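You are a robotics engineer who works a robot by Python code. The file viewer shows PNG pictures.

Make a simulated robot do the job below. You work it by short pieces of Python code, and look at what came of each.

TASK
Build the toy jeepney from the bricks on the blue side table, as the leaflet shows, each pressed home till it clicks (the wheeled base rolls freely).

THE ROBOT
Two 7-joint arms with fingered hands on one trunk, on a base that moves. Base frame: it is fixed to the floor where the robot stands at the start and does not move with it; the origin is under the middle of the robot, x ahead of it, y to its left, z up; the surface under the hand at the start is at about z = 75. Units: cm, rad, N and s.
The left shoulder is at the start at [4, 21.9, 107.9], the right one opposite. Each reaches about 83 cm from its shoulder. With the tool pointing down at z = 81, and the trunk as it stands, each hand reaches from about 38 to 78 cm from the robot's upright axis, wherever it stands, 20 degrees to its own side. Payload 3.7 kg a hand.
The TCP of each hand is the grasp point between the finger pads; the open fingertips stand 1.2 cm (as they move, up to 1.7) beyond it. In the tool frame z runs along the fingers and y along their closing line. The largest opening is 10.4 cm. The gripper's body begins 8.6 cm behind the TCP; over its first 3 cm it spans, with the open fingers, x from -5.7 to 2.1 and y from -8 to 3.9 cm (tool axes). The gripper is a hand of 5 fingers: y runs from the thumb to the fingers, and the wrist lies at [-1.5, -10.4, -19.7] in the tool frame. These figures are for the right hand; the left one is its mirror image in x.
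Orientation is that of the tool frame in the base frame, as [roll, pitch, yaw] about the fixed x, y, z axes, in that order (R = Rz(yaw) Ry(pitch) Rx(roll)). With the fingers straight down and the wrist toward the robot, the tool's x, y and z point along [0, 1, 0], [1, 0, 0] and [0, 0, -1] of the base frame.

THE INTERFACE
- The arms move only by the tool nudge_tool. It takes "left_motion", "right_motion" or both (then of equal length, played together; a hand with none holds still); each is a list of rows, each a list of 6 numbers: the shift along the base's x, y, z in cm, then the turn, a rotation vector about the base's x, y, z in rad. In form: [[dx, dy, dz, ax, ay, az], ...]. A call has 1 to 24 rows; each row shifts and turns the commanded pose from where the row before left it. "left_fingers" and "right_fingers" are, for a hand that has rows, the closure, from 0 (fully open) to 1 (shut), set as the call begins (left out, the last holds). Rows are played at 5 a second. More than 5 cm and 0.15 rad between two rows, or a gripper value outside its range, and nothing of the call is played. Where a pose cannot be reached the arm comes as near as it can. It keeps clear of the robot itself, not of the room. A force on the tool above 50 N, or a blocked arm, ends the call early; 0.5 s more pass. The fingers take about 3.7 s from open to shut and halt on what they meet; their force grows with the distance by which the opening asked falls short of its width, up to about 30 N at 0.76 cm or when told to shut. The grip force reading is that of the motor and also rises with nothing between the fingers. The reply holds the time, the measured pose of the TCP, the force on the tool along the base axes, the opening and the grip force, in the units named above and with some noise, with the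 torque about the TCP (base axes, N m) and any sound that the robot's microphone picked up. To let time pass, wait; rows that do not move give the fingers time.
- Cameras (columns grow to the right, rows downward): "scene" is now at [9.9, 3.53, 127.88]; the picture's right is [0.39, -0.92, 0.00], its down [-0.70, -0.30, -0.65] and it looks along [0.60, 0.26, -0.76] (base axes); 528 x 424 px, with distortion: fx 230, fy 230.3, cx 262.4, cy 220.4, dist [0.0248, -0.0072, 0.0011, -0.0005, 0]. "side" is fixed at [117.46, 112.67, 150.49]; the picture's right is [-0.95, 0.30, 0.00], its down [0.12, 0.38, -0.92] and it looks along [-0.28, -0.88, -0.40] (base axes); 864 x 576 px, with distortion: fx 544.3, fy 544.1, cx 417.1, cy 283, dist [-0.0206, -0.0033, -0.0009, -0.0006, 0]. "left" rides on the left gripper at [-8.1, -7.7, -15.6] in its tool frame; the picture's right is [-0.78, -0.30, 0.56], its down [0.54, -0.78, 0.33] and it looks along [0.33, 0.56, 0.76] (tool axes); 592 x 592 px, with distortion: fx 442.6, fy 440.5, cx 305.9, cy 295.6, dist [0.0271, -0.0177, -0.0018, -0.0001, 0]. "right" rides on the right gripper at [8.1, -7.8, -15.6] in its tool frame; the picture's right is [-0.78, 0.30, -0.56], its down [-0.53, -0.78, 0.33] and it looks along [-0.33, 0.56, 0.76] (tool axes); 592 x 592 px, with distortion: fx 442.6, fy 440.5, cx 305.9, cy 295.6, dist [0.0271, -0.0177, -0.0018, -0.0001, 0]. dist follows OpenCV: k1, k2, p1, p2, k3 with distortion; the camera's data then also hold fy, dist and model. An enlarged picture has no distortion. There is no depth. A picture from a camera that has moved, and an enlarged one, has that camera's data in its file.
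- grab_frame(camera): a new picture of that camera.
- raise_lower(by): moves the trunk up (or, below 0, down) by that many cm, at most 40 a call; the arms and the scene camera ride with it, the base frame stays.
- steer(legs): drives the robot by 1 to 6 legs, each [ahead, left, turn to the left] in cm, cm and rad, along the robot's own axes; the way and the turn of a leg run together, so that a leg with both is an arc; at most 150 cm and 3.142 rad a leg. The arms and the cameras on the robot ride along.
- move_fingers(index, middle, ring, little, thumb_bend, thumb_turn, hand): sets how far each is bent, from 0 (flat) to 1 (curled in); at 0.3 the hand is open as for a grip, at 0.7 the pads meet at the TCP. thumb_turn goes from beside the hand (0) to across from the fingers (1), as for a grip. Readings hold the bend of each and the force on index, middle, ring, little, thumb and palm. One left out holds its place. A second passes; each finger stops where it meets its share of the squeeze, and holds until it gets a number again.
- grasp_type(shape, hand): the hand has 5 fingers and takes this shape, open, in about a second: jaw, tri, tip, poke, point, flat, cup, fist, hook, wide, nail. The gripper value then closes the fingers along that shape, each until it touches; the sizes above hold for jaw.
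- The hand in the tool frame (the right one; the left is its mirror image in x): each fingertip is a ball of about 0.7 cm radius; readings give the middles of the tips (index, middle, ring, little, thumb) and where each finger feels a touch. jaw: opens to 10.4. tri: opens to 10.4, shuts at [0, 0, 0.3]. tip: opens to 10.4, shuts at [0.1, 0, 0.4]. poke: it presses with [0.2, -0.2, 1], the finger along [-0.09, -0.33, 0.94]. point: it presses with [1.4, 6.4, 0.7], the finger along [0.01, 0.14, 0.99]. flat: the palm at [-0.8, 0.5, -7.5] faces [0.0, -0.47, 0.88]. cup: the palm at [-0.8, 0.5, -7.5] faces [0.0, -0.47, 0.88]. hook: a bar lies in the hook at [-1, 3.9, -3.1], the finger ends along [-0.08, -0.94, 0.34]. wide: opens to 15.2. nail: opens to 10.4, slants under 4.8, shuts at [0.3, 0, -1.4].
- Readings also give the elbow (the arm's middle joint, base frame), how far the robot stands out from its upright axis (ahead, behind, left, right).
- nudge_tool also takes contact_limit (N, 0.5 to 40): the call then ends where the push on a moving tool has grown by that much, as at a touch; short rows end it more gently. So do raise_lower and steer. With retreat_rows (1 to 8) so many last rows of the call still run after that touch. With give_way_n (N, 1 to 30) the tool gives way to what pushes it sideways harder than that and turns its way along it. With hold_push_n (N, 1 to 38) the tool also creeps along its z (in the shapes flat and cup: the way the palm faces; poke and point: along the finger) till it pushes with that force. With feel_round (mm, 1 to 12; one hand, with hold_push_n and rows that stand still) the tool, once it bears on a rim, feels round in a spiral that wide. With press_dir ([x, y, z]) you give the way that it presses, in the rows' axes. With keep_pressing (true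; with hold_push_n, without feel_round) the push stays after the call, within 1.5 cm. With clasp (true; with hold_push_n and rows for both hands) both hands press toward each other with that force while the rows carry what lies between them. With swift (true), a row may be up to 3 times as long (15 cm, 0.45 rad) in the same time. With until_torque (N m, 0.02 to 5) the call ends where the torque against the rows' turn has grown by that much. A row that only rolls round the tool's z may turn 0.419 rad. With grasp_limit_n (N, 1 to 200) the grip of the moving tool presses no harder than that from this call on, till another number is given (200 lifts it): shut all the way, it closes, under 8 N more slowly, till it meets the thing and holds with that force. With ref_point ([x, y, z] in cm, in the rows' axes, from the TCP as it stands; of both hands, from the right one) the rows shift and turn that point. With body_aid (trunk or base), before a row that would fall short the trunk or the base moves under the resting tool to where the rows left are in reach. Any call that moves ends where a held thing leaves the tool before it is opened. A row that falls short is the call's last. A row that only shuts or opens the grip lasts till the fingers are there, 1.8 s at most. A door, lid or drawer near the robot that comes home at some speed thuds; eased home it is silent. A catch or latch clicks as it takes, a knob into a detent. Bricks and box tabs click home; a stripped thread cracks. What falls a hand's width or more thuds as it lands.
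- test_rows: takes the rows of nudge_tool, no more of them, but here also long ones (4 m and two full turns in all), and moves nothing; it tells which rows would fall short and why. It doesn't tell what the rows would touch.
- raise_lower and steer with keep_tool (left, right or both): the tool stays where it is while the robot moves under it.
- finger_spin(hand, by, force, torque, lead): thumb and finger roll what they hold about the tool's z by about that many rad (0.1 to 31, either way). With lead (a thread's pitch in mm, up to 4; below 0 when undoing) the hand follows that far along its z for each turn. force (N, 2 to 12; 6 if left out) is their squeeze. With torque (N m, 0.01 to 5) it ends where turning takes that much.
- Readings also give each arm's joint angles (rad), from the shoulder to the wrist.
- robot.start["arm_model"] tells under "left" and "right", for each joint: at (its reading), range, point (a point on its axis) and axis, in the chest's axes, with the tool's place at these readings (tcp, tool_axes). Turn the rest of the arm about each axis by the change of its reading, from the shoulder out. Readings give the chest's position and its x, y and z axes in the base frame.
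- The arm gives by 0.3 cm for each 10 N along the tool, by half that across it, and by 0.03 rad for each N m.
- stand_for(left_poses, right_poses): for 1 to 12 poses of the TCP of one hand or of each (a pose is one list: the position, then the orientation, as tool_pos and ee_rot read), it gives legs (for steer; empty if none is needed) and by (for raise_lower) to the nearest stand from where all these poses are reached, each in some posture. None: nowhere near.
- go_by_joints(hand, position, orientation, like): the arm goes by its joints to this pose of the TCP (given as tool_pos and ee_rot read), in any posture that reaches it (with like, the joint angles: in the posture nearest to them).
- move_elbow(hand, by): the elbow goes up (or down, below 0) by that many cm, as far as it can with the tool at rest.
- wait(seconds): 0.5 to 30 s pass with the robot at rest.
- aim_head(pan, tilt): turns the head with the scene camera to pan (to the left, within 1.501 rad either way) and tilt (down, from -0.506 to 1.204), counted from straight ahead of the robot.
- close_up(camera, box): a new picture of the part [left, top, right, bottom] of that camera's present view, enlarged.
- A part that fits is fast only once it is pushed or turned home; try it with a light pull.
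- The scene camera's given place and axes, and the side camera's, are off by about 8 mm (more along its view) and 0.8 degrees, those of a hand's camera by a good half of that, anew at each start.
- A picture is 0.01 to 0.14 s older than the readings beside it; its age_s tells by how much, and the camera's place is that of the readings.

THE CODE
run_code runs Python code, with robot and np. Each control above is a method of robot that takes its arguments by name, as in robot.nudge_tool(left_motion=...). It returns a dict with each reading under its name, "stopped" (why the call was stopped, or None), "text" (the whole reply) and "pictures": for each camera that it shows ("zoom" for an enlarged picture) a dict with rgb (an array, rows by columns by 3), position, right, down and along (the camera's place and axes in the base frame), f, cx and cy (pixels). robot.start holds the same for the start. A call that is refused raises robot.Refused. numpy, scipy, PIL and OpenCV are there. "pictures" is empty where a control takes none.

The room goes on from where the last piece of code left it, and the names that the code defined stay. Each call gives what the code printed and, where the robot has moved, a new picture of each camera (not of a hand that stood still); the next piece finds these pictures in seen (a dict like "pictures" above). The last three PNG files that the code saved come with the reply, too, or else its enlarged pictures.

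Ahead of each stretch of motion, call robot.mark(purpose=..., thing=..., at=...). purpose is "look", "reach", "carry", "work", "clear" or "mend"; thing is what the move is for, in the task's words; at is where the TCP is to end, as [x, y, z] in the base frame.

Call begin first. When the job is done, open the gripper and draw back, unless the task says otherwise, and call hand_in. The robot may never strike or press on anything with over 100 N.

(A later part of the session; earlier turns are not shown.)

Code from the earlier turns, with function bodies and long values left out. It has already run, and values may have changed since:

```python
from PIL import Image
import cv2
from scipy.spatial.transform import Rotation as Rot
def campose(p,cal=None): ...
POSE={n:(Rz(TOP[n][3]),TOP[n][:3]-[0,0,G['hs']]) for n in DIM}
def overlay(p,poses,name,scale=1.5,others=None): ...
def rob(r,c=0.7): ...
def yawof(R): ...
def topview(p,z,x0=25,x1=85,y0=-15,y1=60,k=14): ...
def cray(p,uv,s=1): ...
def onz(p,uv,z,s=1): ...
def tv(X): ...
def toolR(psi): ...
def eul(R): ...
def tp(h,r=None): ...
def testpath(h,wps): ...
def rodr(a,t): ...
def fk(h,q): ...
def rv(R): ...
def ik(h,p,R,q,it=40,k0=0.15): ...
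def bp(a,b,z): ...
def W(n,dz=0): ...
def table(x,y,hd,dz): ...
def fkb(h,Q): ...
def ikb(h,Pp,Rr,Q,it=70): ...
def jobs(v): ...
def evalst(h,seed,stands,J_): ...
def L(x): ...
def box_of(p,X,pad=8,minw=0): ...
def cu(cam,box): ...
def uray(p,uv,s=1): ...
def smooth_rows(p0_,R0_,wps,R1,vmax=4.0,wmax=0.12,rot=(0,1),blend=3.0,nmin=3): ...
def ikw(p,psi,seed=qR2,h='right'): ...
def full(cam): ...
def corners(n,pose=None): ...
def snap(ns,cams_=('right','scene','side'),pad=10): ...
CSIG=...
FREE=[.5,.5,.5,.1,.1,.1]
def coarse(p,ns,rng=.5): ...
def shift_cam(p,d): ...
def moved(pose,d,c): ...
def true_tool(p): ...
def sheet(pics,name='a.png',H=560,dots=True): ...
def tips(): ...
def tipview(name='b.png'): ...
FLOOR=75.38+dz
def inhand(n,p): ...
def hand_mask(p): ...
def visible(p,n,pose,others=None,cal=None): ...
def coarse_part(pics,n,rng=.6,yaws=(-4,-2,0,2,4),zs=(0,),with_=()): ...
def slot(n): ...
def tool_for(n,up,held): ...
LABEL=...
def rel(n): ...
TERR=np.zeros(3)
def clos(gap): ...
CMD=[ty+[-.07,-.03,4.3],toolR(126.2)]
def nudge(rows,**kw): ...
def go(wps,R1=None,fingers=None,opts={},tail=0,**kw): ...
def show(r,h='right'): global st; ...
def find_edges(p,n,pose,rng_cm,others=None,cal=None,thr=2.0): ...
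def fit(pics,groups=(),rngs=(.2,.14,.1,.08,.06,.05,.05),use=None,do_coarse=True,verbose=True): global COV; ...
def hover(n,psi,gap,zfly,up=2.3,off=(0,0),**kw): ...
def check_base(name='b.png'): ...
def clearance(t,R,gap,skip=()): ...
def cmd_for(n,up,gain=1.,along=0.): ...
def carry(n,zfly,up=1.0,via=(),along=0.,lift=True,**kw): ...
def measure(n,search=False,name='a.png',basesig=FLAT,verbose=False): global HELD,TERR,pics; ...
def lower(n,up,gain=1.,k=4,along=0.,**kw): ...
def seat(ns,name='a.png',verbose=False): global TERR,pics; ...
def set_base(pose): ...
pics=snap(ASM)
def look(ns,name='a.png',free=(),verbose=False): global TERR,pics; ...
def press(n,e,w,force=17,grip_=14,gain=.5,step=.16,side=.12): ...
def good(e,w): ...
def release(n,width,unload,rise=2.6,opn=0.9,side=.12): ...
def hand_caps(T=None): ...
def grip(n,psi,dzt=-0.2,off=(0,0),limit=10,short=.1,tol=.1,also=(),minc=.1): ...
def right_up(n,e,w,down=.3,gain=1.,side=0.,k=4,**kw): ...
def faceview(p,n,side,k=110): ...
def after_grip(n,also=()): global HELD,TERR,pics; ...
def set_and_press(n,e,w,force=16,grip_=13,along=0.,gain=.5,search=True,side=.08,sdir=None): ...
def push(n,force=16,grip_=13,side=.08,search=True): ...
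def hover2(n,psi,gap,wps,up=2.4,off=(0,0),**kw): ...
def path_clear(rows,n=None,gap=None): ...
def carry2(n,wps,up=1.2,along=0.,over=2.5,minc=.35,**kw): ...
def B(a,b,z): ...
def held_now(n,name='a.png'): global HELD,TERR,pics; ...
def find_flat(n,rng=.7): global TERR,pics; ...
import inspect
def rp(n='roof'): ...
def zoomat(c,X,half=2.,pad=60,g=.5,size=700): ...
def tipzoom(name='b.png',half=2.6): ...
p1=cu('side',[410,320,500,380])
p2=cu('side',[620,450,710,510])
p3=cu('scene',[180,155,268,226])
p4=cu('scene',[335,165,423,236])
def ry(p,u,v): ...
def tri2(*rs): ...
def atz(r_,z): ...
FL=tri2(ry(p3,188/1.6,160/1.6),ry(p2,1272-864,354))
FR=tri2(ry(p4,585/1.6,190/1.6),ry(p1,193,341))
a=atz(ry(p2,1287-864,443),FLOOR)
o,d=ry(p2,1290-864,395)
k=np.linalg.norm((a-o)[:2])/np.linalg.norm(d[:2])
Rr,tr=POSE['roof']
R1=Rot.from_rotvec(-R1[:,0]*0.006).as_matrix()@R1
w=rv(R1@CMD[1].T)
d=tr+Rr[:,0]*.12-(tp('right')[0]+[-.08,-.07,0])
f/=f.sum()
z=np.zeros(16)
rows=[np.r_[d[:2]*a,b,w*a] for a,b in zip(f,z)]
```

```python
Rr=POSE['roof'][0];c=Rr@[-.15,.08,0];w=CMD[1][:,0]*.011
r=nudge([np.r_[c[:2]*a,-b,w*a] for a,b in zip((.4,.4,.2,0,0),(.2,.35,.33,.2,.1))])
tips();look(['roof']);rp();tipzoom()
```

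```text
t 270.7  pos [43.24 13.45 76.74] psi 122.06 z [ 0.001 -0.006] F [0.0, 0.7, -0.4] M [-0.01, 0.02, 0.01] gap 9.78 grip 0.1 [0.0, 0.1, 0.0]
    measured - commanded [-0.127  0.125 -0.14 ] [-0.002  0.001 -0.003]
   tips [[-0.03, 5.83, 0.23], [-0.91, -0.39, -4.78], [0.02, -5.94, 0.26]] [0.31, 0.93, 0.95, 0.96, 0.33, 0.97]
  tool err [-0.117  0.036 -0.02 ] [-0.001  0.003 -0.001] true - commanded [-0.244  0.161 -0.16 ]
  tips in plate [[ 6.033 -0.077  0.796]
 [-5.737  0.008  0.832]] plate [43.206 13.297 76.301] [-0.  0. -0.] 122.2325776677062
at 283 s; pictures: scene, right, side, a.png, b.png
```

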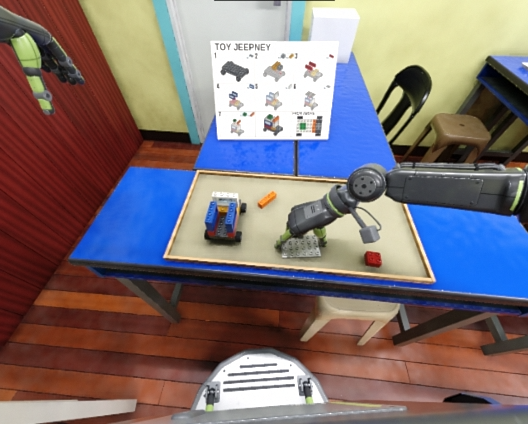

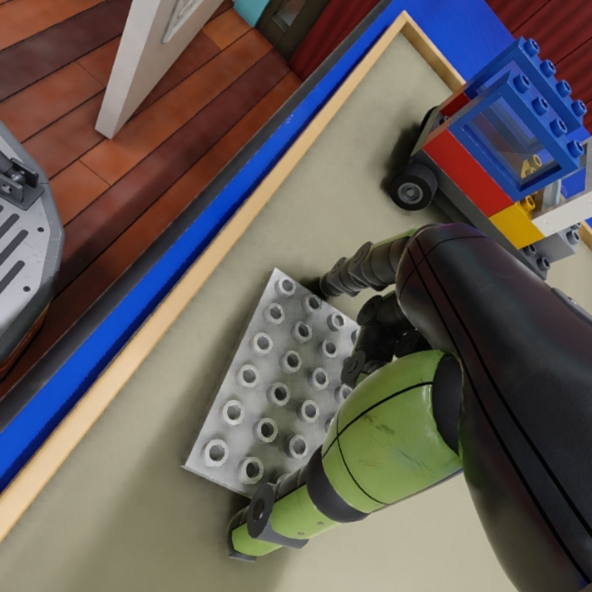

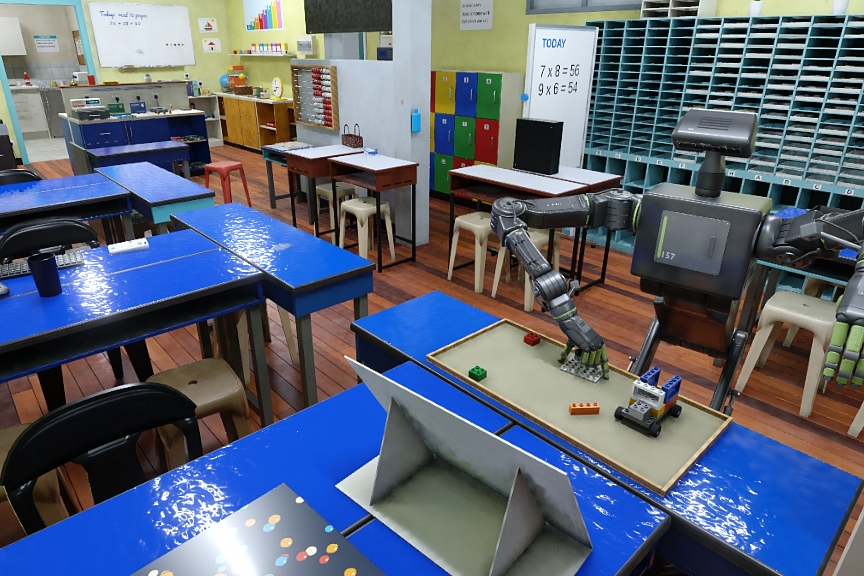

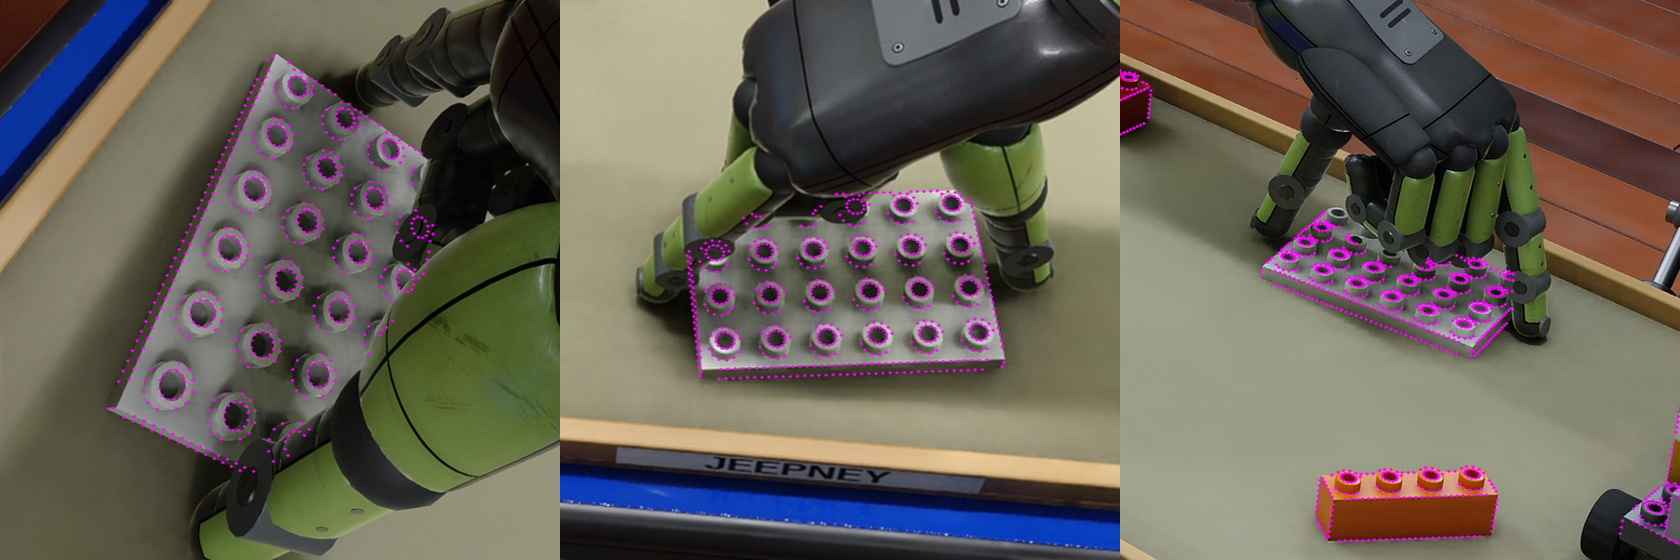

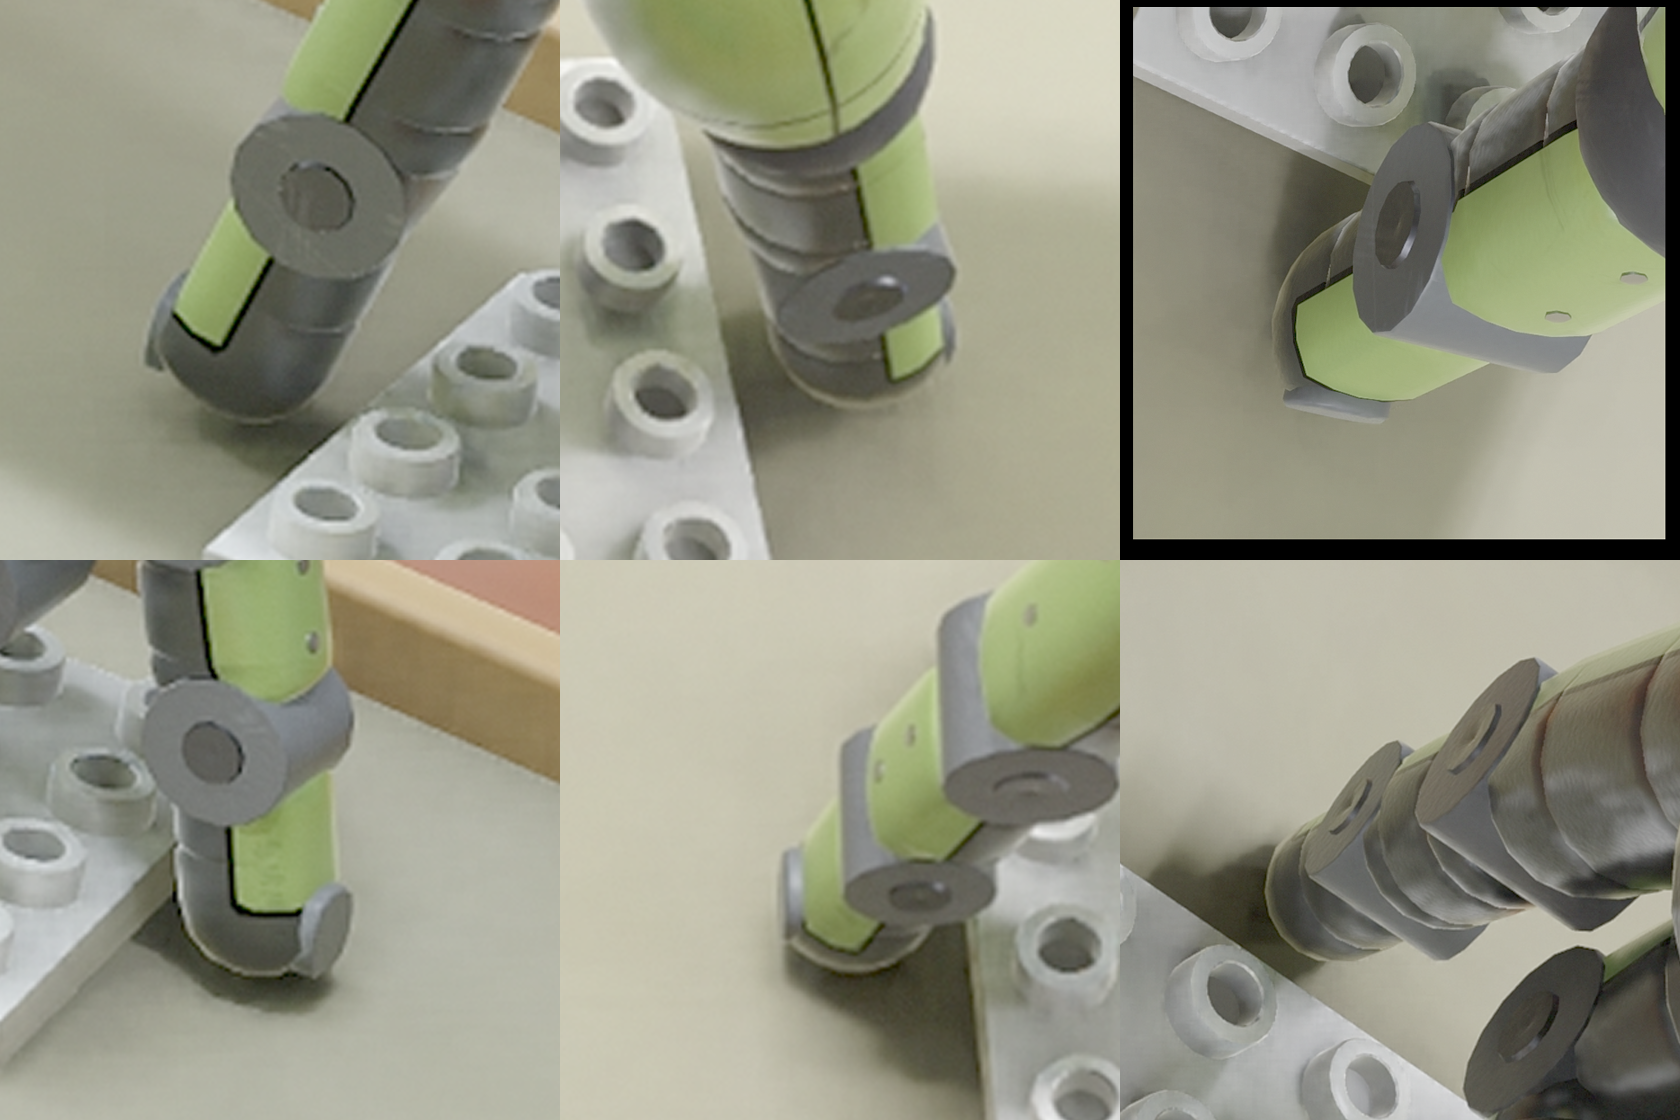

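```python
w=-CMD[1][:,0]*.012;c=POSE['roof'][0][:,0]*-.08
r=nudge([np.r_[c[:2]/3,-.1,w/3]]*3)
tips();look(['roof']);rp();tipzoom()
```

```text
t 285.7  pos [43.19 13.19 76.5 ] psi 122.01 z [-0.002 -0.001] F [-0.5, 0.3, 1.9] M [-0.04, -0.02, -0.02] gap 9.78 grip 0.1 [0.3, 0.0, 1.3]
    right_touch : [None, None, None, None, [-0.01, -5.99, 0.86]]
    measured - commanded [-0.22  -0.068 -0.08 ] [-0.007 -0.002 -0.004]
   tips [[-0.03, 5.83, 0.23], [-0.91, -0.39, -4.78], [0.04, -6.0, 0.17]] [0.31, 0.93, 0.95, 0.96, 0.33, 0.97]
  tool err [-0.052 -0.103  0.014] [-0.002  0.001  0.   ] true - commanded [-0.272 -0.17  -0.066]
  tips in plate [[ 5.689  0.117  0.626]
 [-6.141  0.234  0.679]] plate [43.206 13.297 76.301] [-0.  0. -0.] 122.2325776677062
at 298 s; pictures: scene, right, side, a.png, b.png
```

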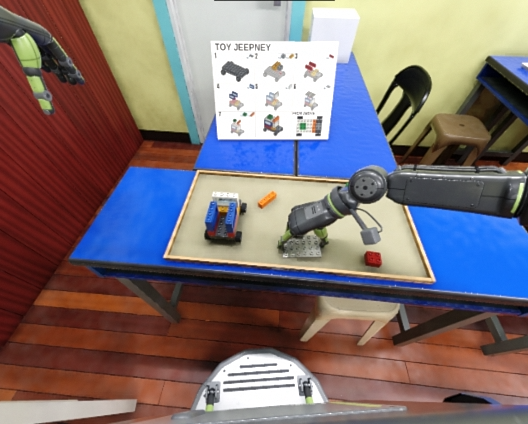

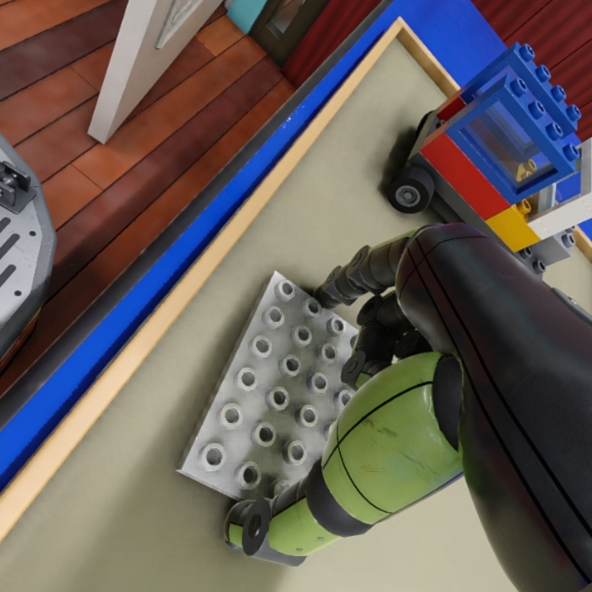

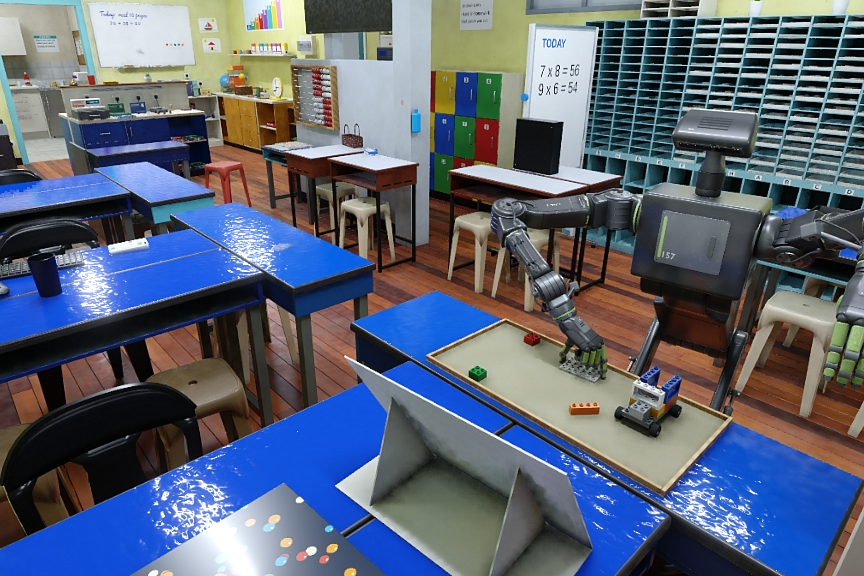

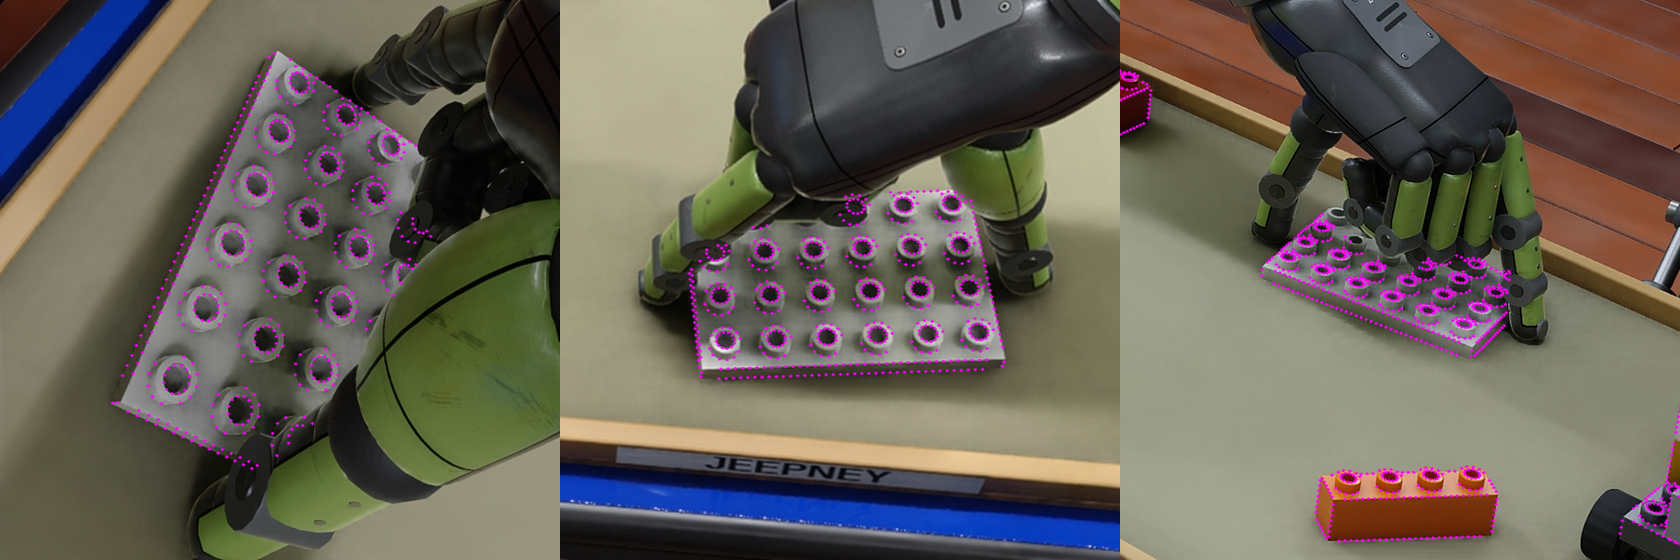

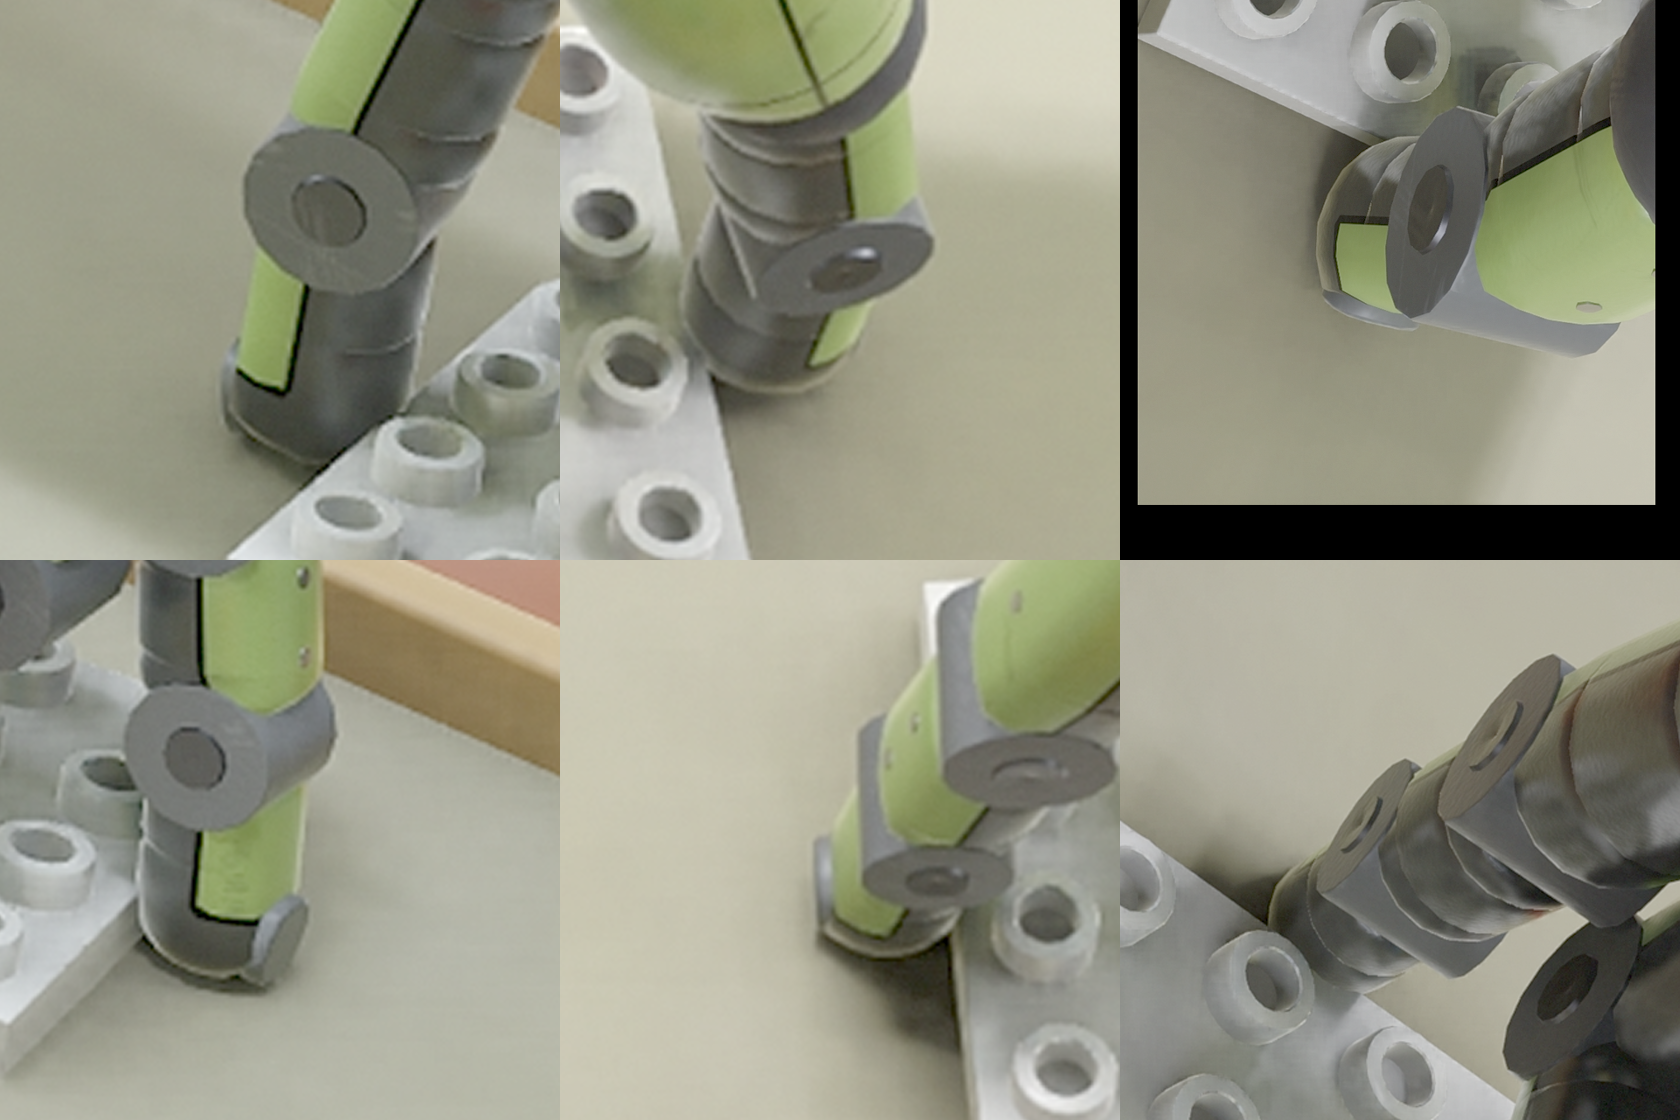

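```python
f=full('side');bx=box_of(f,corners('roof'),14);ims=[]
for i in range(6):
    q=robot.close_up(camera='side',box=bx);im=np.asarray(q['pictures']['zoom']['rgb'],np.uint8);ims.append(im[120:400,200:680]);print(q['text'][:60].replace('\n',' | '),q['pictures']['zoom'].get('age_s'))
Image.fromarray(np.concatenate([np.concatenate(ims[:3],1),np.concatenate(ims[3:],1)],0)).save('a.png')
```

```text
5.94 times; it has an f, cx and cy of its own 0.025
5.94 times; it has an f, cx and cy of its own 0.04
5.94 times; it has an f, cx and cy of its own 0.022
5.94 times; it has an f, cx and cy of its own 0.024
5.94 times; it has an f, cx and cy of its own 0.017
5.94 times; it has an f, cx and cy of its own 0.022
at 303 s; pictures: a.png
```

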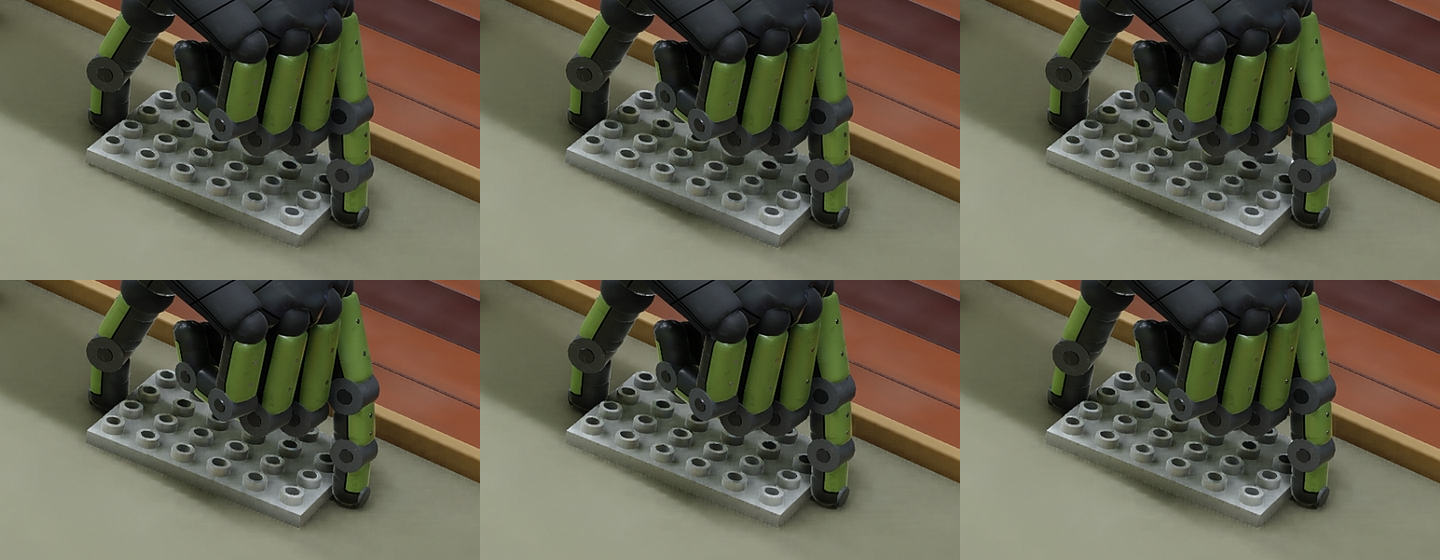

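```python
r=nudge([[0]*6],right_fingers=1.0,grasp_limit_n=2)
tips();find_flat('roof',.4);rp();tipzoom()
```

```text
t 305.5  pos [43.36 13.28 76.66] psi 121.95 z [0.002 0.007] F [-0.16, -1.02, 4.73] M [-0.16, -0.07, -0.02] gap 8.48 grip 2.1 [3.7, 0.1, 6.6]
    right_touch : [[0.08, 5.0, 0.55], None, None, None, [0.3, -5.39, 0.56]]
    measured - commanded [-0.05   0.022  0.08 ] [ 0.001 -0.006 -0.005]
   tips [[0.05, 5.3, 0.28], [-0.81, -0.44, -5.06], [0.21, -5.52, 0.21]] [0.35, 0.95, 0.97, 0.98, 0.38, 0.97]
  coarse roof (0, array([ 0.02, -0.22,  0.  ]))
  roof [43.196 13.057 76.301] 121.35679468273001 tool err [-0.029 -0.206 -0.136]
  tips in plate [[ 5.244 -0.021  0.607]
 [-5.577  0.028  0.626]] plate [43.196 13.057 76.301] [-0.  0.  0.] 121.35679468273001
at 306 s; pictures: scene, side, a.png, b.png
```

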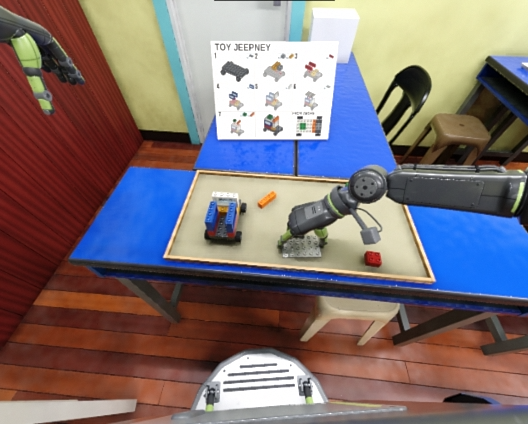

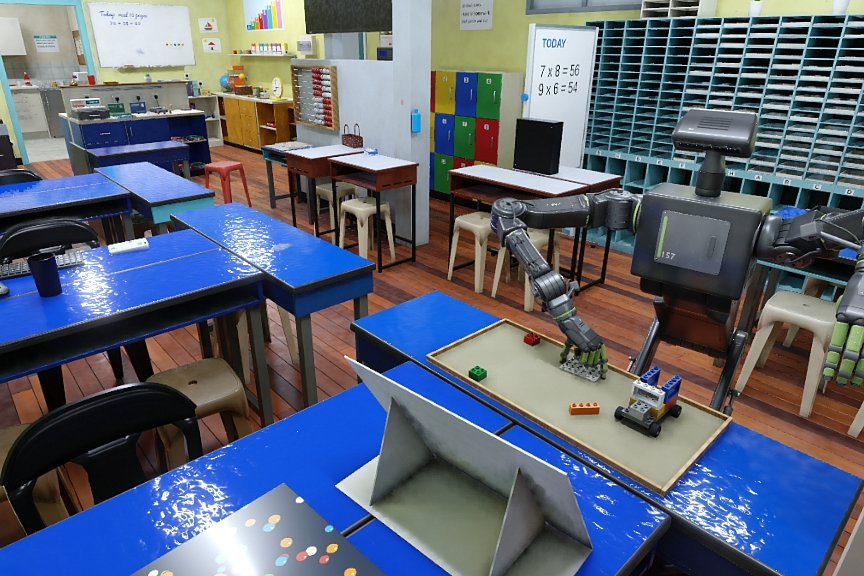

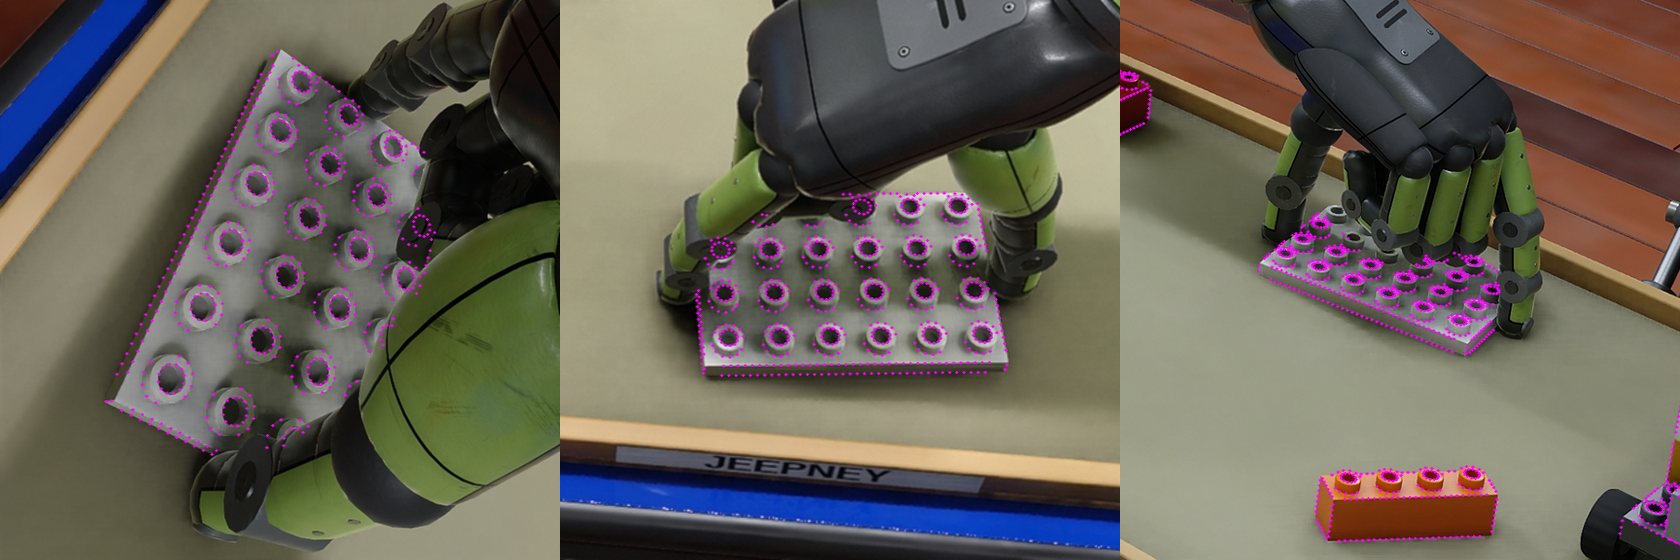

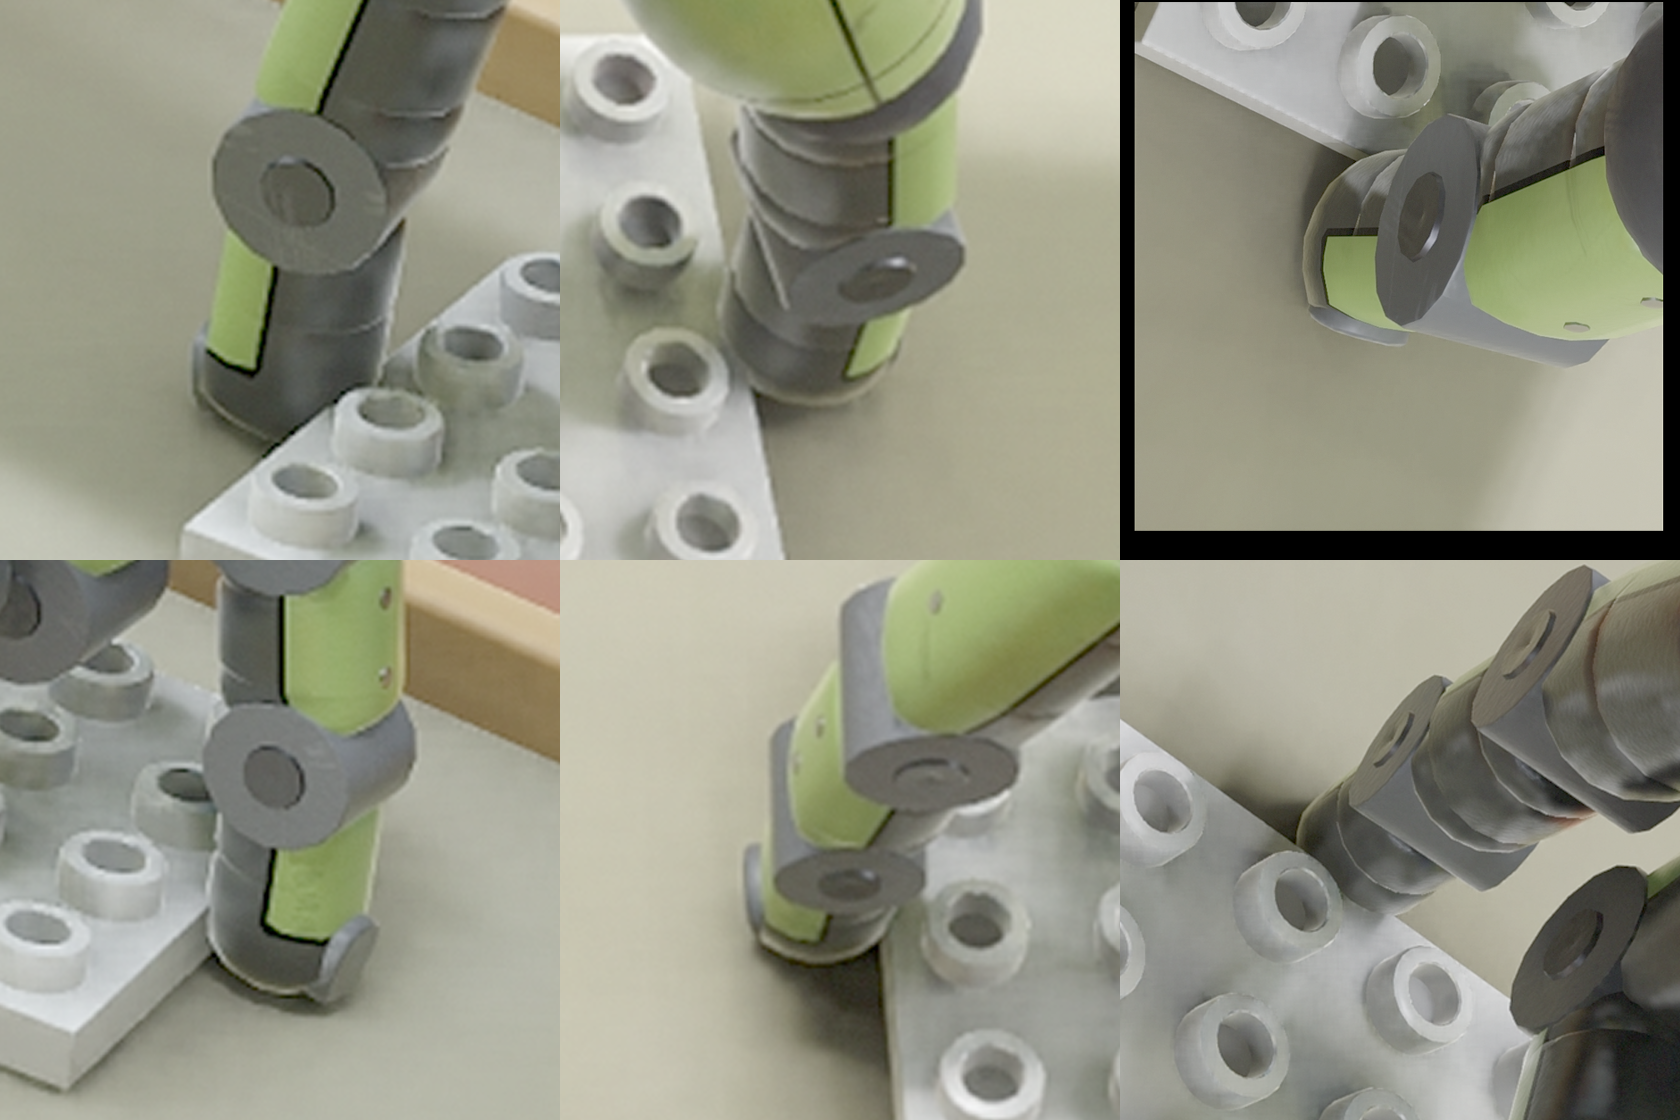

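```python
HELD=inhand('roof',pics[0]);H0=HELD;P0=POSE['roof']
robot.mark(purpose='carry',thing=LABEL['roof'],at=L(tool_for('roof',0,HELD)[0]))
r=nudge([[0,0,a,0,0,0] for a in(.1,.2,.25,.2,.1)])
tips();POSE['roof']=(P0[0],P0[1]+[0,0,.5])
def free_fit(n,zs=(-.3,-.15,0,.15,.3),name='a.png'):
    global pics,TERR,HELD
    pics=snap([n],pad=24);coarse_part(pics[1:],n,.4,(-3,-1.5,0,1.5,3),zs);fit(pics[1:],[([n],FREE)],do_coarse=False,verbose=False);fit(pics[:1],verbose=False)
    fit(pics,[([n],FREE)],do_coarse=False,verbose=False);sheet(pics,name);HELD=inhand(n,pics[0]);TERR=true_tool(pics[0])[0]-tp('right')[0]
free_fit('roof');rp();tipzoom()
```

```text
in tool: top middle [0.124 0.059 0.222] up [-0.004 -0.003 -1.   ] x [-0.016  1.    -0.002] | tool err [-0.029 -0.206 -0.136]
t 306.9  pos [43.26 13.34 77.32] psi 122.06 z [0.005 0.009] F [0.4, 0.9, 0.1] M [0.0, -0.01, 0.01] gap 8.27 grip 2.0 [2.3, 0.0, 1.7]
    right_touch : [[0.03, 4.59, 0.21], None, None, None, [-0.02, -4.62, 0.71]]
    measured - commanded [-0.15   0.082 -0.11 ] [ 0.003 -0.009 -0.003]
   tips [[0.02, 5.21, 0.26], [-0.84, -0.42, -5.09], [0.0, -4.9, 0.31]] [0.36, 0.96, 0.97, 0.98, 0.39, 0.98]
  coarse roof (-1.5, array([-0.04,  0.02,  0.15]))
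  in tool: top middle [-0.05  -0.324  0.399] up [-0.006 -0.082 -0.997] x [-0.007  0.997 -0.082] | tool err [-0.139  0.099 -0.158]
  tips in plate [[ 5.527  0.102  0.328]
 [-4.553  0.023  1.1  ]] plate [43.337 13.193 76.761] [ 0.073  0.045 -0.   ] 121.73346798001201
at 307 s; pictures: scene, right, side, a.png, b.png
```

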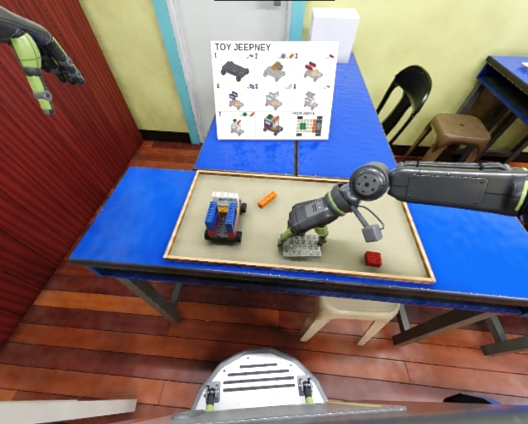

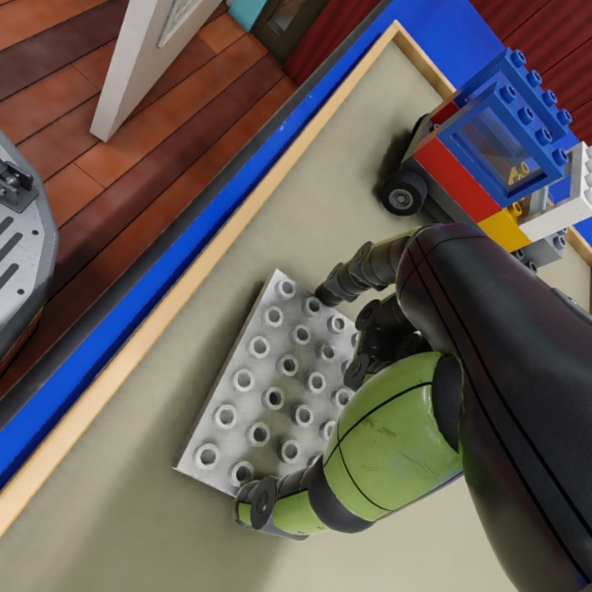

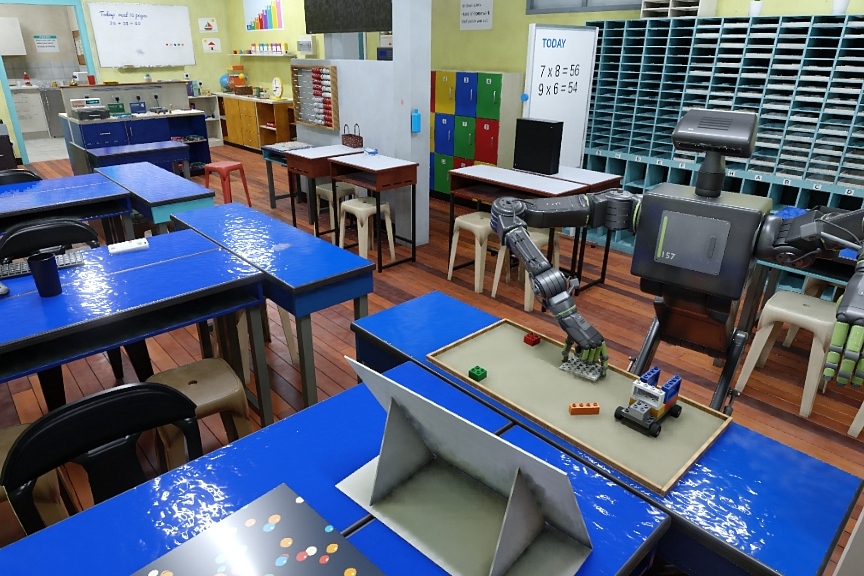

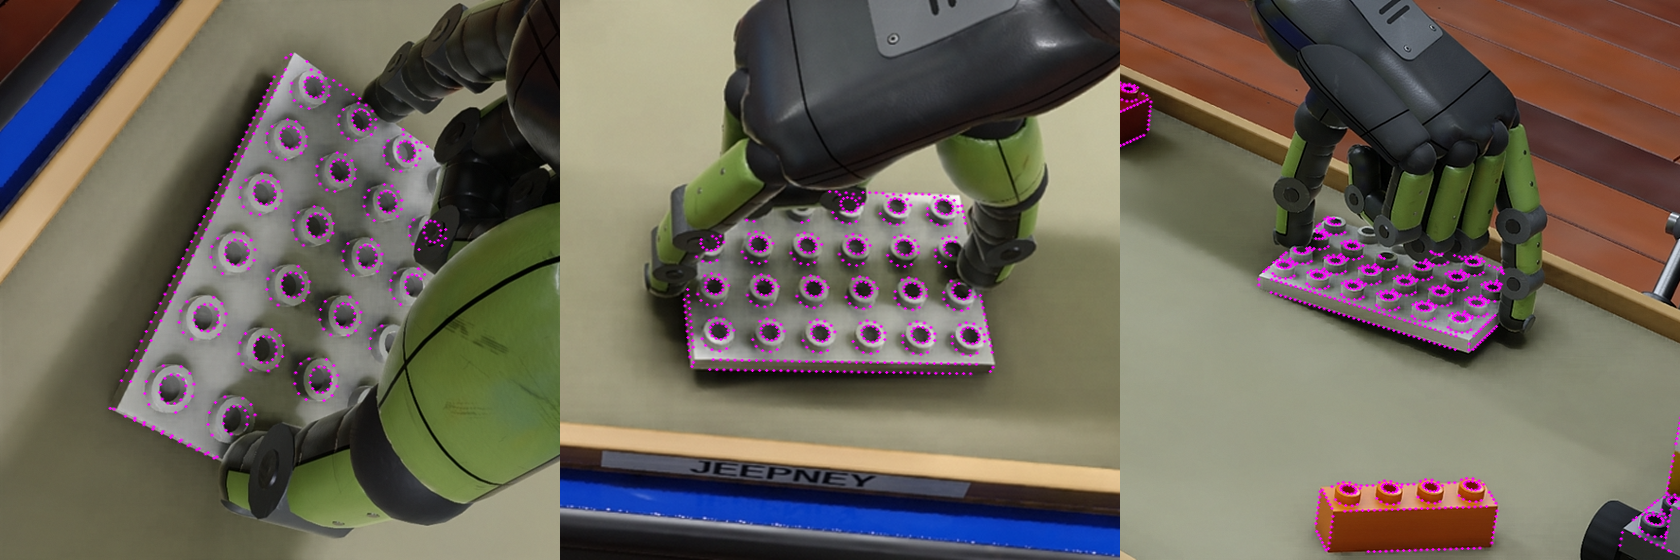

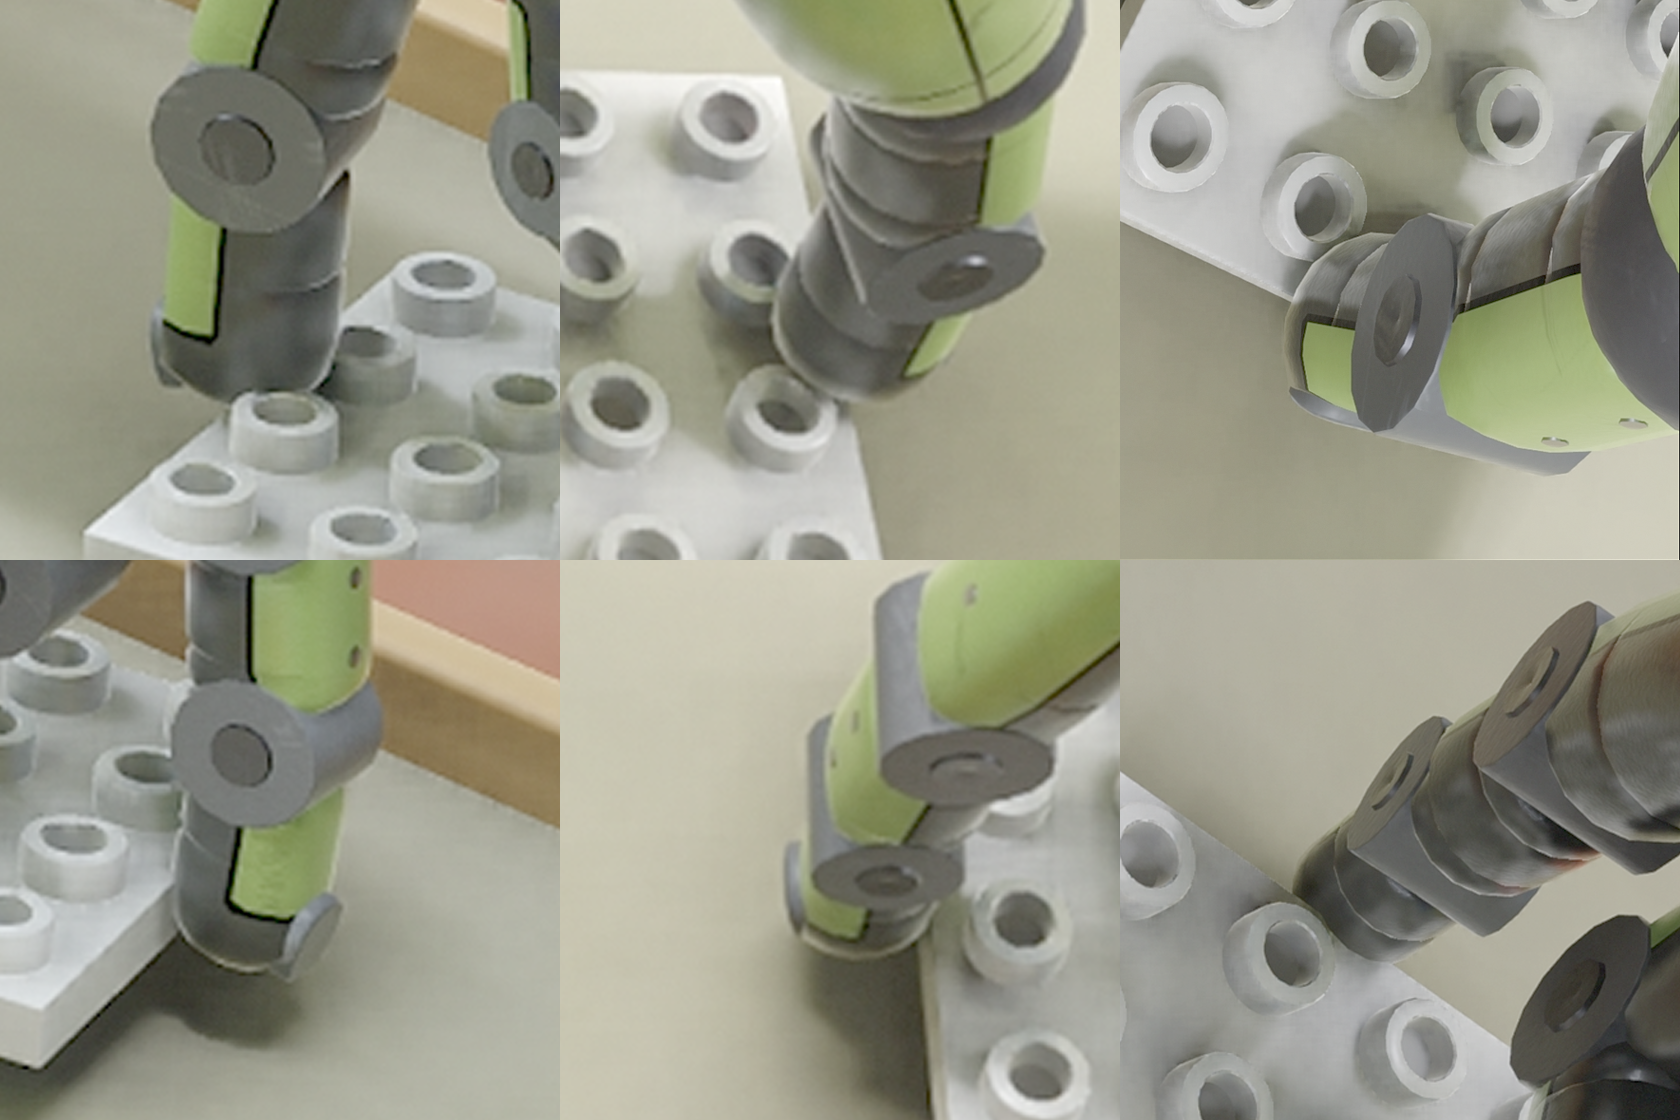

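```python
r=robot.wait(seconds=2);show(r);tips();free_fit('roof',(-.1,0,.1));rp();tipzoom()
```

```text
t 308.9  pos [43.26 13.34 77.32] psi 122.06 z [0.005 0.009] F [-0.33, 0.78, 0.72] M [0.01, -0.02, 0.02] gap 8.27 grip 2.7 [2.4, 0.0, 1.8]
    right_touch : [[-0.02, 4.62, 0.28], None, None, None, [-0.05, -4.6, 0.73]]
   tips [[0.02, 5.21, 0.26], [-0.84, -0.42, -5.09], [0.0, -4.9, 0.31]] [0.36, 0.96, 0.97, 0.98, 0.39, 0.98]
  coarse roof (0, array([-0.04, -0.1 , -0.1 ]))
  in tool: top middle [-0.047 -0.338  0.405] up [-0.006 -0.082 -0.997] x [-0.007  0.997 -0.082] | tool err [-0.145  0.101 -0.156]
  tips in plate [[ 5.541  0.096  0.332]
 [-4.54   0.024  1.105]] plate [43.335 13.183 76.758] [ 0.073  0.045 -0.   ] 121.77483294749905
at 309 s; pictures: scene, side, a.png, b.png
```

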